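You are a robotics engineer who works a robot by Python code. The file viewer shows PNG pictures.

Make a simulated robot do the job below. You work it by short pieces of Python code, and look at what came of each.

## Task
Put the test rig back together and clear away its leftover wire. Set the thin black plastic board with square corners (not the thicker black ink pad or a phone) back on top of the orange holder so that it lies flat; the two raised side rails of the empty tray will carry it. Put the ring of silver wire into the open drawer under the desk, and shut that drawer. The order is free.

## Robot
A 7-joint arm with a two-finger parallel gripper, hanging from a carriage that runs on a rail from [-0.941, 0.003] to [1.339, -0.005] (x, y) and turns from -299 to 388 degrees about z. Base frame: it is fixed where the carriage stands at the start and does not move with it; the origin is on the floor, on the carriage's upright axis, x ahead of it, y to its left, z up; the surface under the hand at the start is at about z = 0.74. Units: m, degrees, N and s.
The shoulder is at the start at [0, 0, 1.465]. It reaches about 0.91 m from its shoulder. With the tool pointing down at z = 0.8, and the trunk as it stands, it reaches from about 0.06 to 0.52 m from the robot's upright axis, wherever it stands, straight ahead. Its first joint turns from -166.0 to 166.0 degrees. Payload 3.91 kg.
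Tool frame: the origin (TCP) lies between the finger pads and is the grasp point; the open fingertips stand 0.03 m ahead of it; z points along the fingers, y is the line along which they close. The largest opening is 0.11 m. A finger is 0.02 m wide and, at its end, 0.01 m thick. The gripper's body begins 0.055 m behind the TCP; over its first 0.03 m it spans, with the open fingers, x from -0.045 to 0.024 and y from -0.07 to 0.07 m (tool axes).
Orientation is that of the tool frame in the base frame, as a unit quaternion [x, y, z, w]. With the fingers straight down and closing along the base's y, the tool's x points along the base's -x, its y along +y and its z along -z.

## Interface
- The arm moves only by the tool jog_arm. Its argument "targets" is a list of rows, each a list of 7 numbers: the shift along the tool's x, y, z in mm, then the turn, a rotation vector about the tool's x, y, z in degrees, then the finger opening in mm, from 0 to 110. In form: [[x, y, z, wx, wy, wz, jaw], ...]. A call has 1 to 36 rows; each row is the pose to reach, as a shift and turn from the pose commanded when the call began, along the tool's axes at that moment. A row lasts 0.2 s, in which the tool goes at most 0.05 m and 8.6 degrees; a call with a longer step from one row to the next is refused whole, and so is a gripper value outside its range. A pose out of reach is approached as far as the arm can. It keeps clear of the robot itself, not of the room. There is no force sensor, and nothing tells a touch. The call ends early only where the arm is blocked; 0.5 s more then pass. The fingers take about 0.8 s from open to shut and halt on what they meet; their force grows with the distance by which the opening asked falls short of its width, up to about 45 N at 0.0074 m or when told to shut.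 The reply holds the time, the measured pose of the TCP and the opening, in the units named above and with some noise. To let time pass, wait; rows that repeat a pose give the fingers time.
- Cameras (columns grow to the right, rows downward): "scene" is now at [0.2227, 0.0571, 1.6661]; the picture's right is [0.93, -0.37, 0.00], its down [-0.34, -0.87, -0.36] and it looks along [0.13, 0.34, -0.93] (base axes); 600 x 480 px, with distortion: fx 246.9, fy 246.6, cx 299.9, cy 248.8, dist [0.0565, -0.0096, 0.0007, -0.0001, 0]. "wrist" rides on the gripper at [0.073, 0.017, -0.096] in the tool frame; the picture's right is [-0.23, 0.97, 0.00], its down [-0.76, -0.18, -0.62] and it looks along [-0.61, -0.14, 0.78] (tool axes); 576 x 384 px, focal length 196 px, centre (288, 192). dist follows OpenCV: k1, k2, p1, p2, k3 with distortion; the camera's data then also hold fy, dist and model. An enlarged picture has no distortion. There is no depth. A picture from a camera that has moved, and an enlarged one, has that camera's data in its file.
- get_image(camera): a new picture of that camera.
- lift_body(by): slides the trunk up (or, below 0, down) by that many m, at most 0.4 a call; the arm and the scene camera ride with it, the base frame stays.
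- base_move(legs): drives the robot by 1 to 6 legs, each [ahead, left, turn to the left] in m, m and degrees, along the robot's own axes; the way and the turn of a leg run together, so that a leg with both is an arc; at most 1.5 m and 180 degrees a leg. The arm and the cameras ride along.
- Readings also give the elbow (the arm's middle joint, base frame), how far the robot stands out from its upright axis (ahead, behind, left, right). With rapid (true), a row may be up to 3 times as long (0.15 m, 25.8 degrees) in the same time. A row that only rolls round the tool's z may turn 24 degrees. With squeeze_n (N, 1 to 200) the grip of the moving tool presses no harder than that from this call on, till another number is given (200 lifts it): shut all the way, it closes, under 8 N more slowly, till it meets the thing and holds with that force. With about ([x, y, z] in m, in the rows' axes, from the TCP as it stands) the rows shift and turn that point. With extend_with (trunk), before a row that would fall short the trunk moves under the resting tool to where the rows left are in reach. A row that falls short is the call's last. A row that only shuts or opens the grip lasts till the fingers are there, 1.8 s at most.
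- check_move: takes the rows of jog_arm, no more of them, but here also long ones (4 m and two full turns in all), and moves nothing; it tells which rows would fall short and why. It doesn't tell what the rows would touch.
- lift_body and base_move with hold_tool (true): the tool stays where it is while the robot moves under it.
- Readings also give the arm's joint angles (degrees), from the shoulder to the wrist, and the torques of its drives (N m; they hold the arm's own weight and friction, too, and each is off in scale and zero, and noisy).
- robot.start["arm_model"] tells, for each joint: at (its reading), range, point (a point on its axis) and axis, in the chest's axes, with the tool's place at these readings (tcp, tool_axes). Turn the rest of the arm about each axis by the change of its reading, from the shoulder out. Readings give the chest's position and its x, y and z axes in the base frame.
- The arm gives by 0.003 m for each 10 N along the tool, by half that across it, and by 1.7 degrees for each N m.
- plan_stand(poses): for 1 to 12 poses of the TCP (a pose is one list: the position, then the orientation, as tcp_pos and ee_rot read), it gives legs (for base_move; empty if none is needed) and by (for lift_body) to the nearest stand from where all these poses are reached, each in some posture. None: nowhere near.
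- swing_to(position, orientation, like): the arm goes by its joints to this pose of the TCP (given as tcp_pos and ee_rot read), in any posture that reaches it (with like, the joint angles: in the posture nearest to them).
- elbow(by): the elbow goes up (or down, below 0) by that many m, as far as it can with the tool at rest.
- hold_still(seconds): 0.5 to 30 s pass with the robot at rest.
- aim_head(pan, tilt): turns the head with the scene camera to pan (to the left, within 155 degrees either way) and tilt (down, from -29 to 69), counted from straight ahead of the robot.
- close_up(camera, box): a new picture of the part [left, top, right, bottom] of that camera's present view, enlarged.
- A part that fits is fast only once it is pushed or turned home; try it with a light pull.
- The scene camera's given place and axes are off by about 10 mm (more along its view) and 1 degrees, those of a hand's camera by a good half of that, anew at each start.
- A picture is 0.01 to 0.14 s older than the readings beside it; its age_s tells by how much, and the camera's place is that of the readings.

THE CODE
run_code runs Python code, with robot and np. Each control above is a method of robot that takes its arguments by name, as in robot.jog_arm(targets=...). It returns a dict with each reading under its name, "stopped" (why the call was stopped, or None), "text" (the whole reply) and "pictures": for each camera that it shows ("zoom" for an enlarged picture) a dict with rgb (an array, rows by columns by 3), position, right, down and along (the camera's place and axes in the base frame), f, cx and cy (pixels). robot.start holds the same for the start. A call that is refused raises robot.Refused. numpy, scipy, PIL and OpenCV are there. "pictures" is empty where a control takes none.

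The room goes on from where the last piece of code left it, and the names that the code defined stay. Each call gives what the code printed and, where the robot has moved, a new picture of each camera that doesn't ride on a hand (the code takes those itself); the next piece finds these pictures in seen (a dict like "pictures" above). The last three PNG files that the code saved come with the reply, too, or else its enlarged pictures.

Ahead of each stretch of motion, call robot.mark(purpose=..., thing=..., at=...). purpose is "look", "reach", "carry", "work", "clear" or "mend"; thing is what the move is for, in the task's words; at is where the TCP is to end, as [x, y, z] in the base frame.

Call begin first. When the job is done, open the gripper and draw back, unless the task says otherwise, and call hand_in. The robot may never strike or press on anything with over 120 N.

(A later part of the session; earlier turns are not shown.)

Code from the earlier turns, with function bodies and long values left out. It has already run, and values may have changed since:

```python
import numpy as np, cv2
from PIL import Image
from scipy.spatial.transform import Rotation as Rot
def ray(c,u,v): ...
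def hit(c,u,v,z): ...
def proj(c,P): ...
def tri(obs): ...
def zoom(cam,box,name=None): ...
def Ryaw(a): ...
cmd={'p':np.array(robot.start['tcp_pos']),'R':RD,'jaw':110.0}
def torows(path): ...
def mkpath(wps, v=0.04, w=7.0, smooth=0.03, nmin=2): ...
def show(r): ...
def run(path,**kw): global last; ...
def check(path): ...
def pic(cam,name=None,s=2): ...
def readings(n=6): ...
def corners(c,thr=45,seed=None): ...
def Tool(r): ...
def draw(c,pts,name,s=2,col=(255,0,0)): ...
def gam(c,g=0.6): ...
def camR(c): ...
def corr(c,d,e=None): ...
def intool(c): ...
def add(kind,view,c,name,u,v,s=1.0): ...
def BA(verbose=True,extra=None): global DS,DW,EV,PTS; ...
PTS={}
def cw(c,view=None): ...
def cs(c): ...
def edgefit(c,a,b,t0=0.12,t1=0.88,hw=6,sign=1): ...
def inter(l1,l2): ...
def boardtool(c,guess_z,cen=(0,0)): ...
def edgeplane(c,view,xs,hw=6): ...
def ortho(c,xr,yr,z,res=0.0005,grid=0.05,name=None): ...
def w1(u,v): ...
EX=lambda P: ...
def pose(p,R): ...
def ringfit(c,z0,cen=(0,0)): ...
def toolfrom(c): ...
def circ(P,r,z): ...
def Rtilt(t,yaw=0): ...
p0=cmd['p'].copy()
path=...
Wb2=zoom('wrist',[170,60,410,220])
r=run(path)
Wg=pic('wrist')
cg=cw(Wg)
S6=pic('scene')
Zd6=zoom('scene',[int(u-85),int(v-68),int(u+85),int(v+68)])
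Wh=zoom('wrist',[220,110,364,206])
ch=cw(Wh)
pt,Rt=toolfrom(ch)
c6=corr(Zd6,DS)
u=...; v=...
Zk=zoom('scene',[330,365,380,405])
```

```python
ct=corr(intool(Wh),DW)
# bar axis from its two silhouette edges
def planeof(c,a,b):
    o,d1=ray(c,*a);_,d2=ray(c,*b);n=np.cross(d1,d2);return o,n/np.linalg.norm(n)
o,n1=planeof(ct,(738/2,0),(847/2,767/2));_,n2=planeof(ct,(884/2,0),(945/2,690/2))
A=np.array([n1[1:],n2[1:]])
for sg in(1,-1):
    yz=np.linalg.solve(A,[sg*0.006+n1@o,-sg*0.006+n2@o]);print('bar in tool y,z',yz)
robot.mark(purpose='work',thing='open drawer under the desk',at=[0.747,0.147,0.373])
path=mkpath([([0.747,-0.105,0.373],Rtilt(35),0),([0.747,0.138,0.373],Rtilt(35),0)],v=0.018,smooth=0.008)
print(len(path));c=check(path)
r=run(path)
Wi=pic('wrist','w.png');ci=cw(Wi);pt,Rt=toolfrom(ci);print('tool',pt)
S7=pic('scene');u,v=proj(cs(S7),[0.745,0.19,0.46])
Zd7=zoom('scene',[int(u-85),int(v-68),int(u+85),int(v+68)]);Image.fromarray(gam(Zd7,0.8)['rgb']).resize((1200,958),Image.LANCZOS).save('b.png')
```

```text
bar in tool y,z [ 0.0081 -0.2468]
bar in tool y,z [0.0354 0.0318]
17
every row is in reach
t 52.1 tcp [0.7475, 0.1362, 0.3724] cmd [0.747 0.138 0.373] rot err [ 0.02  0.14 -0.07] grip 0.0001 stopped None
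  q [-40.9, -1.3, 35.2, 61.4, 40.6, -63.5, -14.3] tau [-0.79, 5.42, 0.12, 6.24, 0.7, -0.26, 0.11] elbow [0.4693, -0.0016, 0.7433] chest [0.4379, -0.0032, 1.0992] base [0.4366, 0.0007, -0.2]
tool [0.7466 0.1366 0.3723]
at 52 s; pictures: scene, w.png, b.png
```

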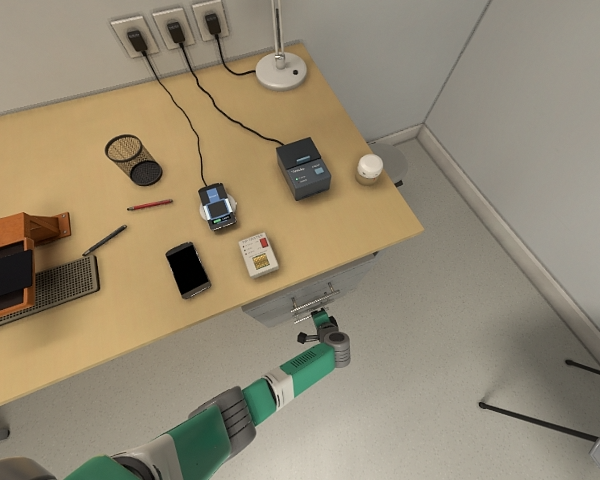

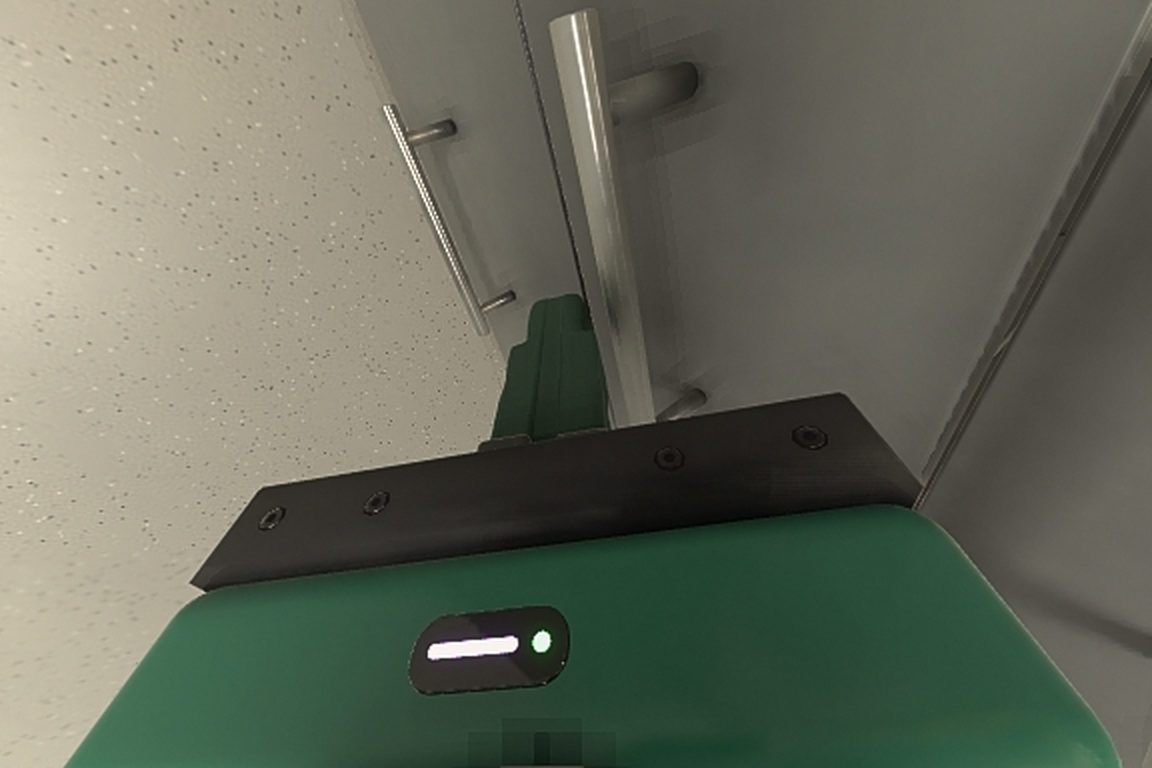

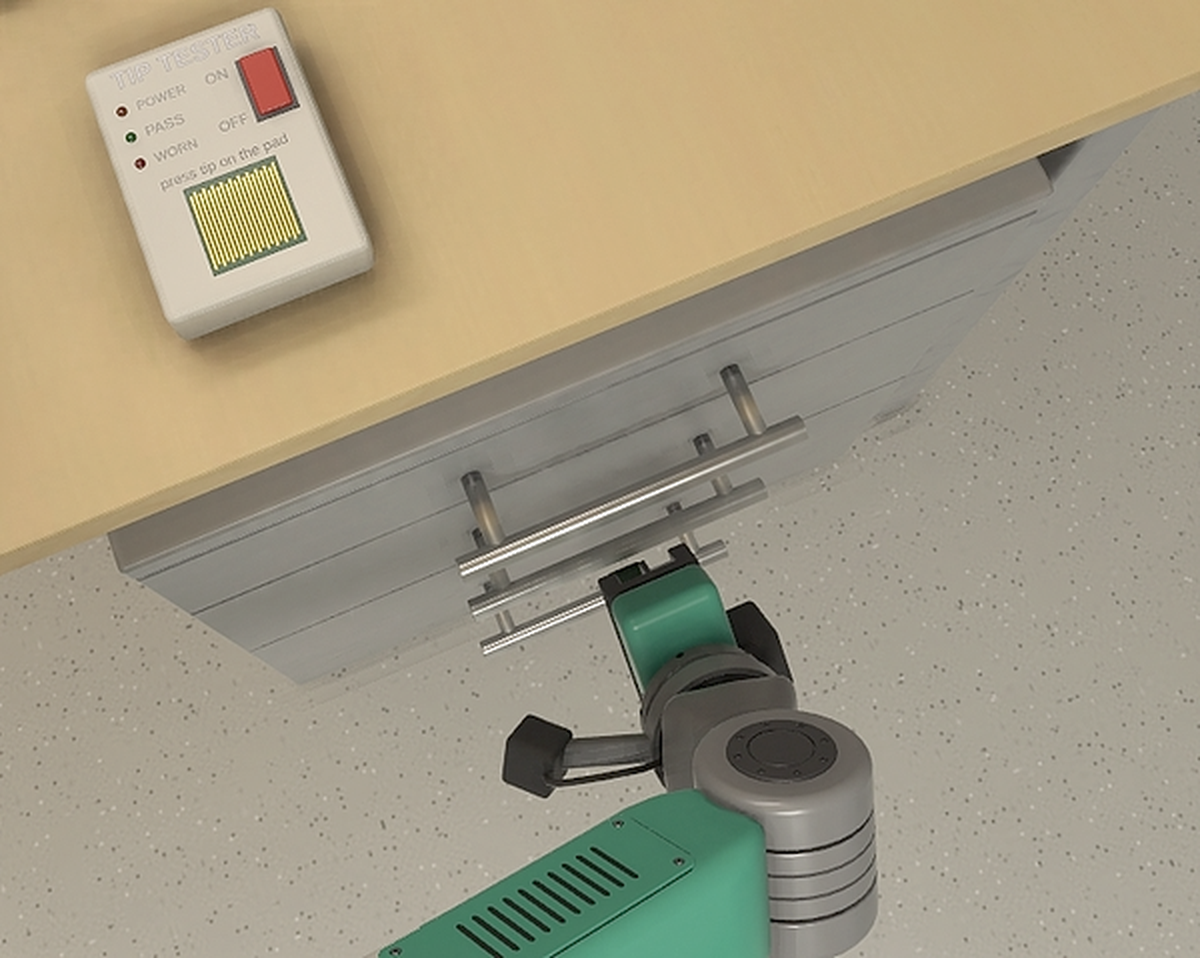

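```python
Zk=zoom('scene',[280,283,345,335]);Image.fromarray(gam(Zk,0.8)['rgb']).resize((1200,958),Image.LANCZOS).save('a.png')
Zl=zoom('scene',[238,295,288,335]);Image.fromarray(gam(Zl,0.8)['rgb']).resize((1200,958),Image.LANCZOS).save('b.png')
Wj=zoom('wrist',[220,110,364,206]);Image.fromarray(gam(Wj,0.7)['rgb']).resize((1152,768),Image.LANCZOS).save('c.png')
c7=corr(Zd7,DS)
for n,(u,v) in dict(hl=(472,607),hr=(764,487),uhl=(460,567),uhr=(803,427)).items(): print(n,hit(c7,u/2,v/2,PTS[n][2]),PTS[n])
```

```text
hl [0.6653 0.1713 0.3721] [ 0.6637 -0.0801  0.3721]
hr [0.8315 0.1695 0.3721] [ 0.8301 -0.0805  0.3721]
uhl [0.6656 0.1723 0.5168] [0.6641 0.17   0.5168]
uhr [0.8327 0.1705 0.5168] [0.8318 0.1695 0.5168]
at 52 s; pictures: a.png, b.png, c.png
```

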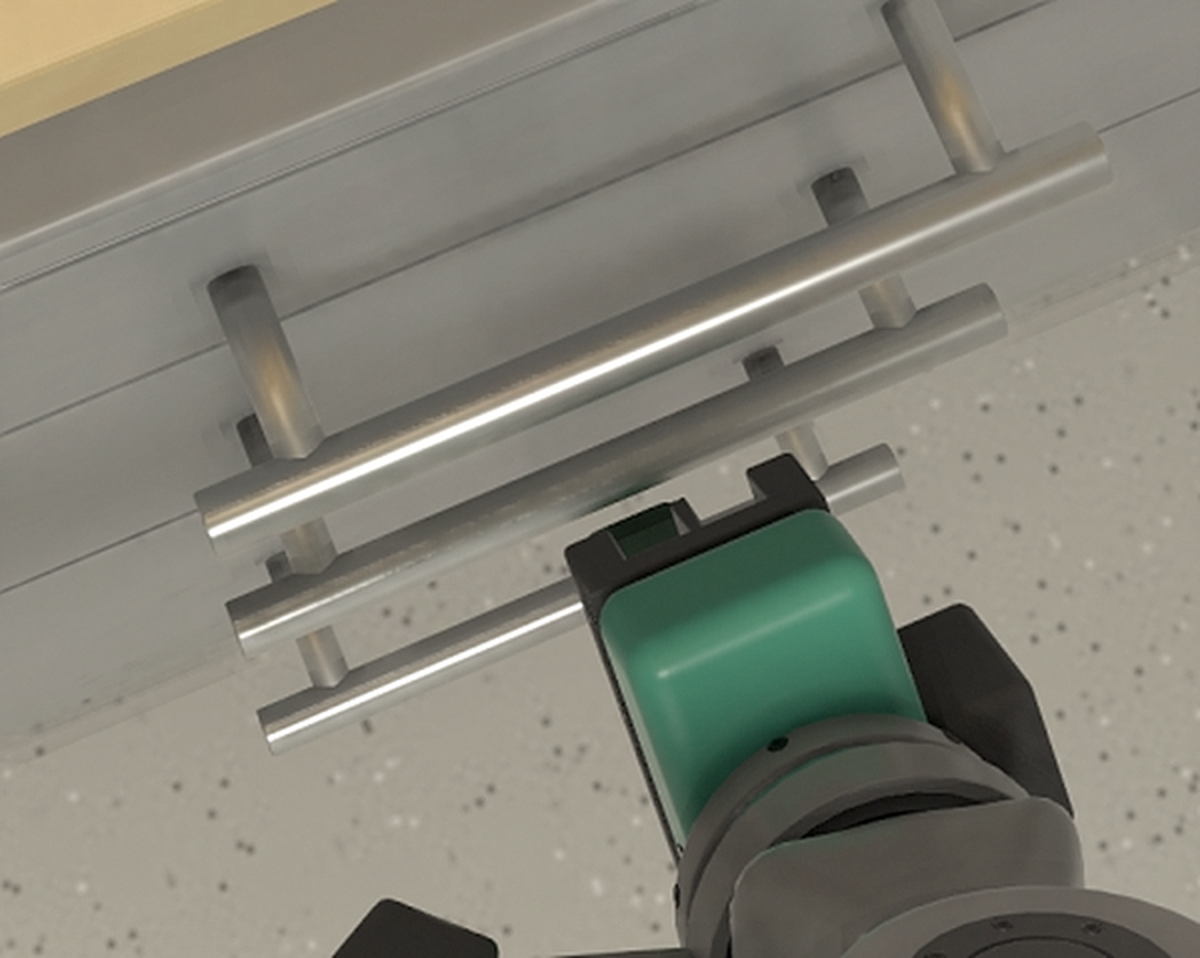

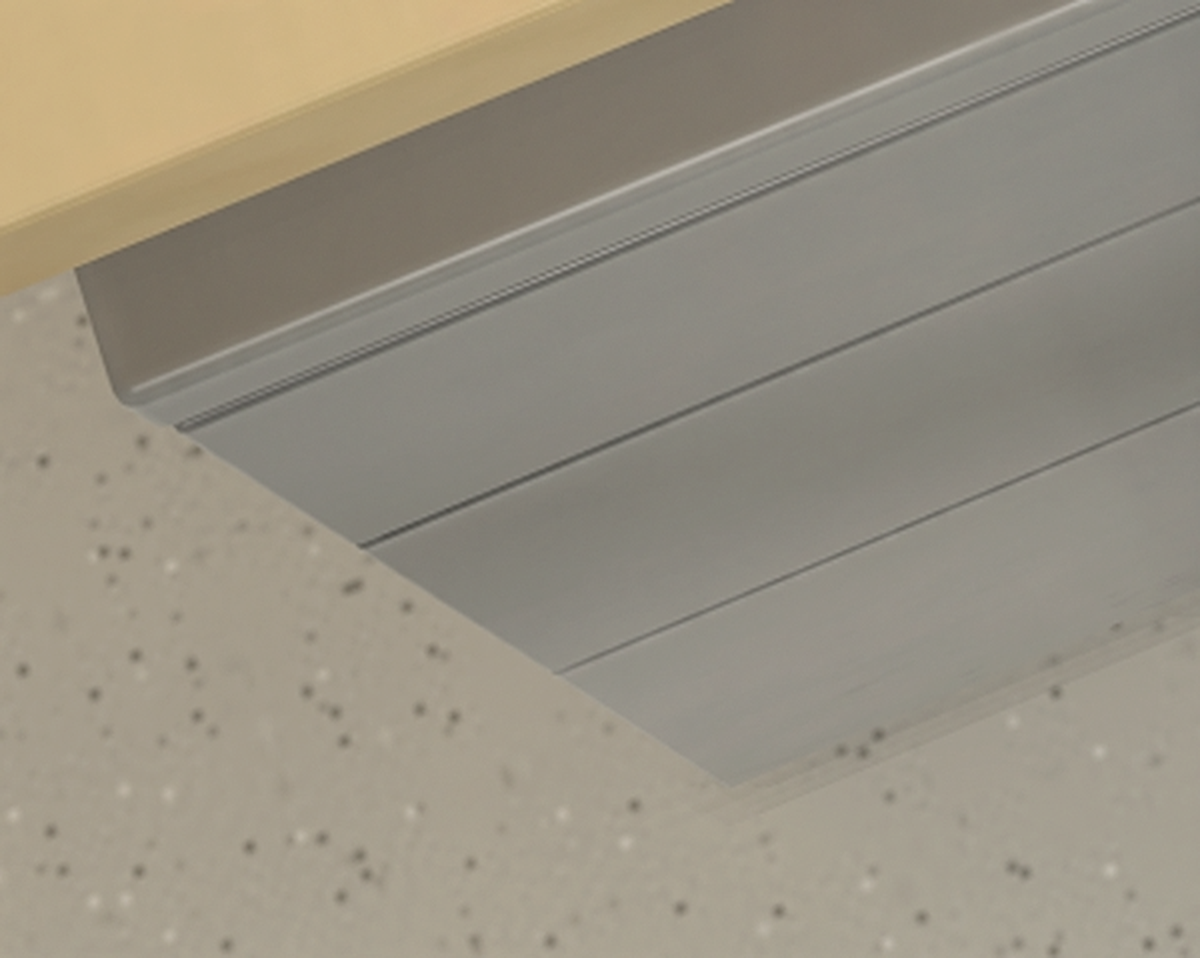

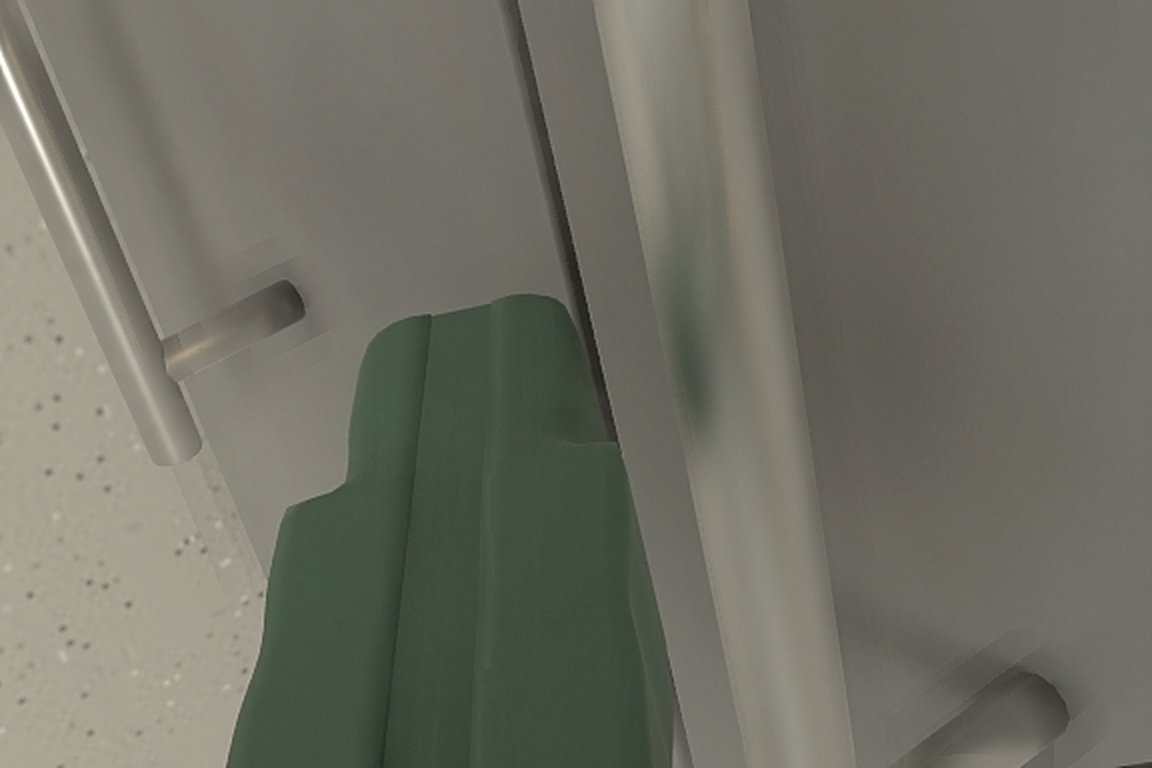

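```python
robot.mark(purpose='clear',thing='open drawer under the desk',at=[0.747,-0.02,0.48])
path=mkpath([([0.747,0.075,0.395],Rtilt(33),0),([0.747,0.03,0.435],Rtilt(26),110),([0.747,-0.02,0.48],Rtilt(18),110)],v=0.035,smooth=0.02)
for p_,R_,j in path: print(p_,round(j))
c=check(path)
r=run(path,squeeze_n=200)
Zk=zoom('scene',[235,245,385,365]);Image.fromarray(gam(Zk,0.8)['rgb']).resize((1200,958),Image.LANCZOS).save('a.png')
Zl=zoom('scene',[0,195,150,345]);Image.fromarray(gam(Zl,0.8)['rgb']).resize((1200,958),Image.LANCZOS).save('b.png')
Wk=pic('wrist','w.png')
```

```text
[0.747  0.1306 0.3756] 0
[0.747  0.1086 0.3833] 0
[0.747  0.0784 0.3956] 0
[0.747  0.0523 0.4152] 55
[0.747  0.0276 0.4372] 110
[0.747  0.0032 0.4592] 110
[ 0.747  -0.0142  0.4748] 110
[ 0.747 -0.02   0.48 ] 110
every row is in reach
t 54.2 tcp [0.7478, -0.0209, 0.4799] cmd [ 0.747 -0.02   0.48 ] rot err [0.17 0.32 0.17] grip 0.1094 stopped None
  q [-43.0, -13.9, 45.1, 93.6, 27.9, -85.2, -4.6] tau [-0.35, 2.06, 2.15, 7.21, 0.43, -0.22, 0.03] elbow [0.4108, -0.0627, 0.7479] chest [0.4378, -0.0029, 1.0993] base [0.4367, 0.0007, -0.2]
at 54 s; pictures: scene, a.png, b.png, w.png
```

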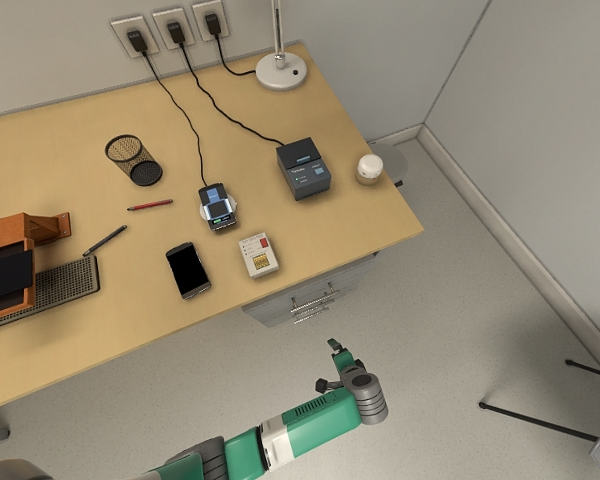

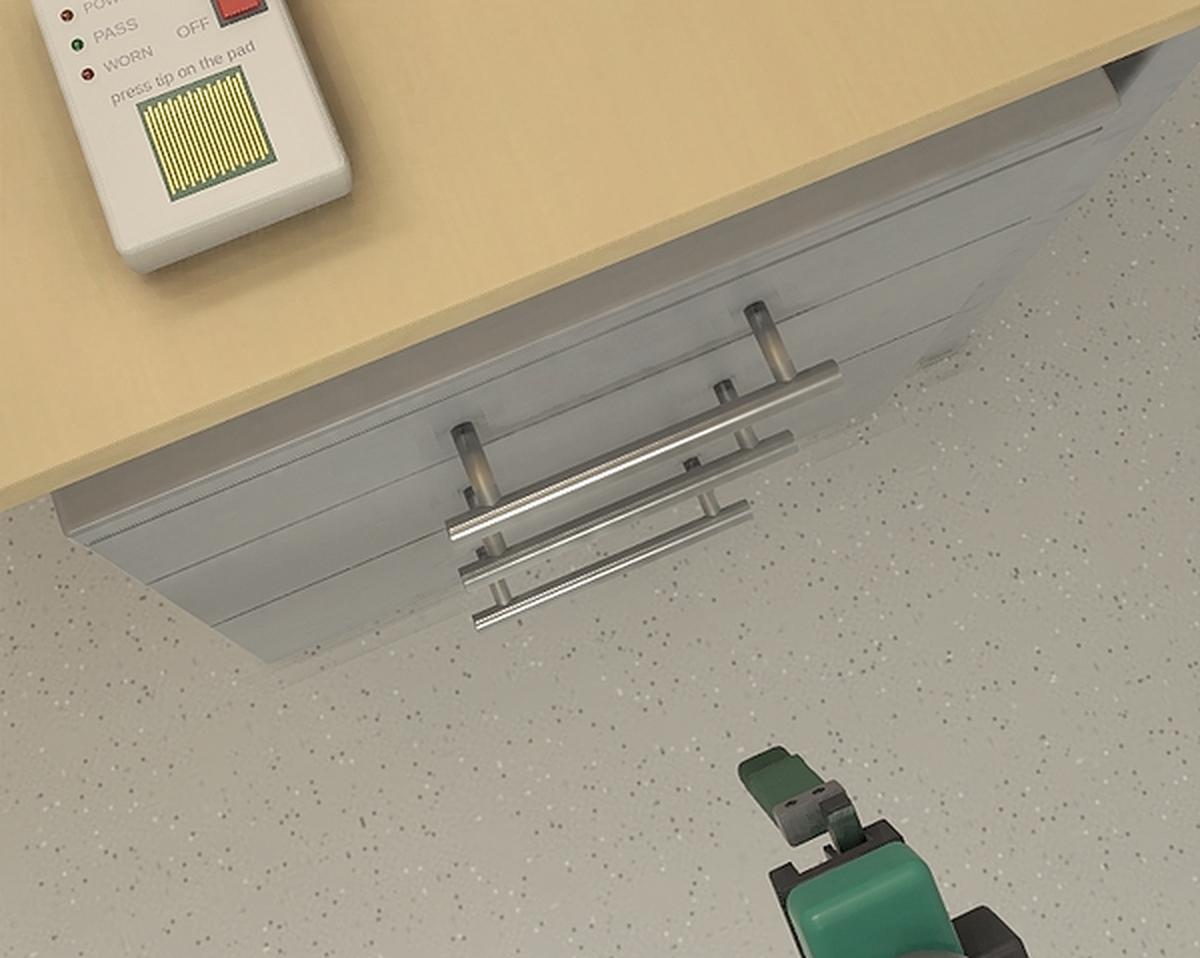

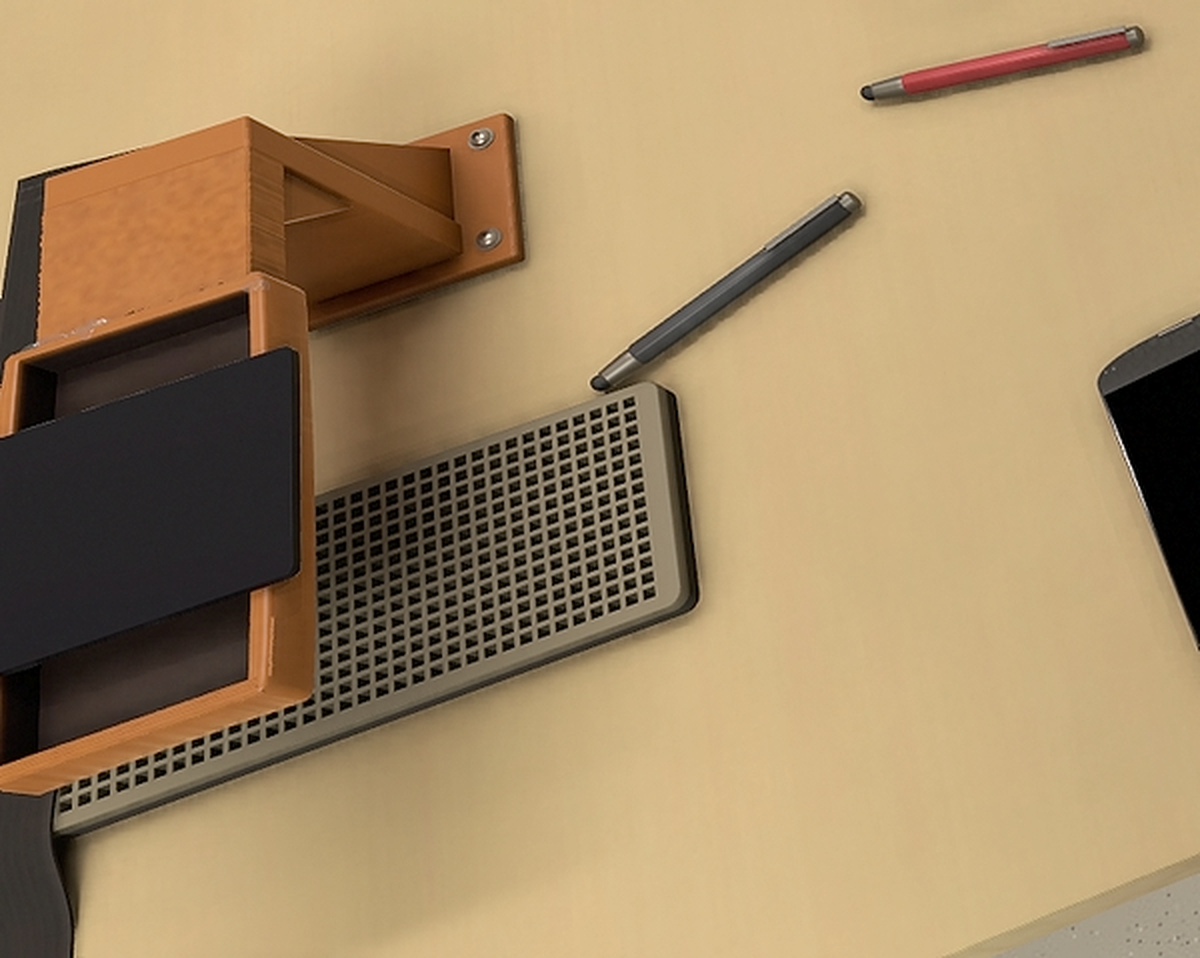

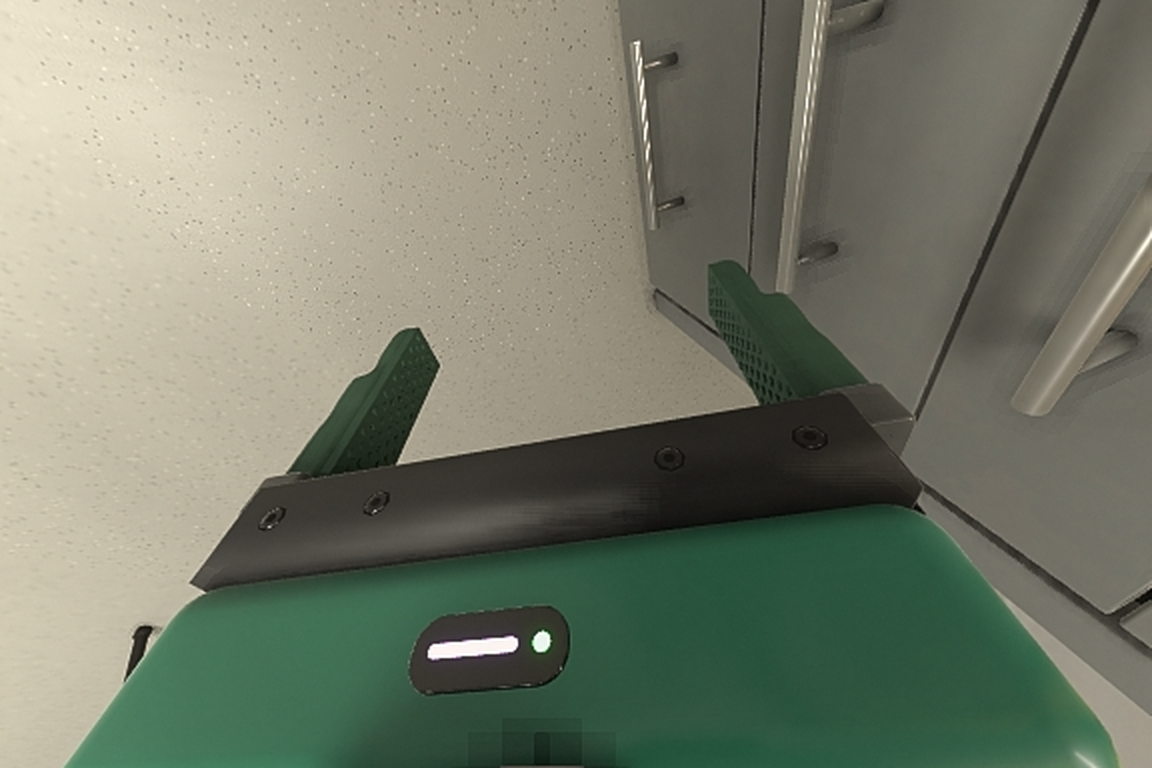

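Request:
hand_in()

```text
Handed in.
```

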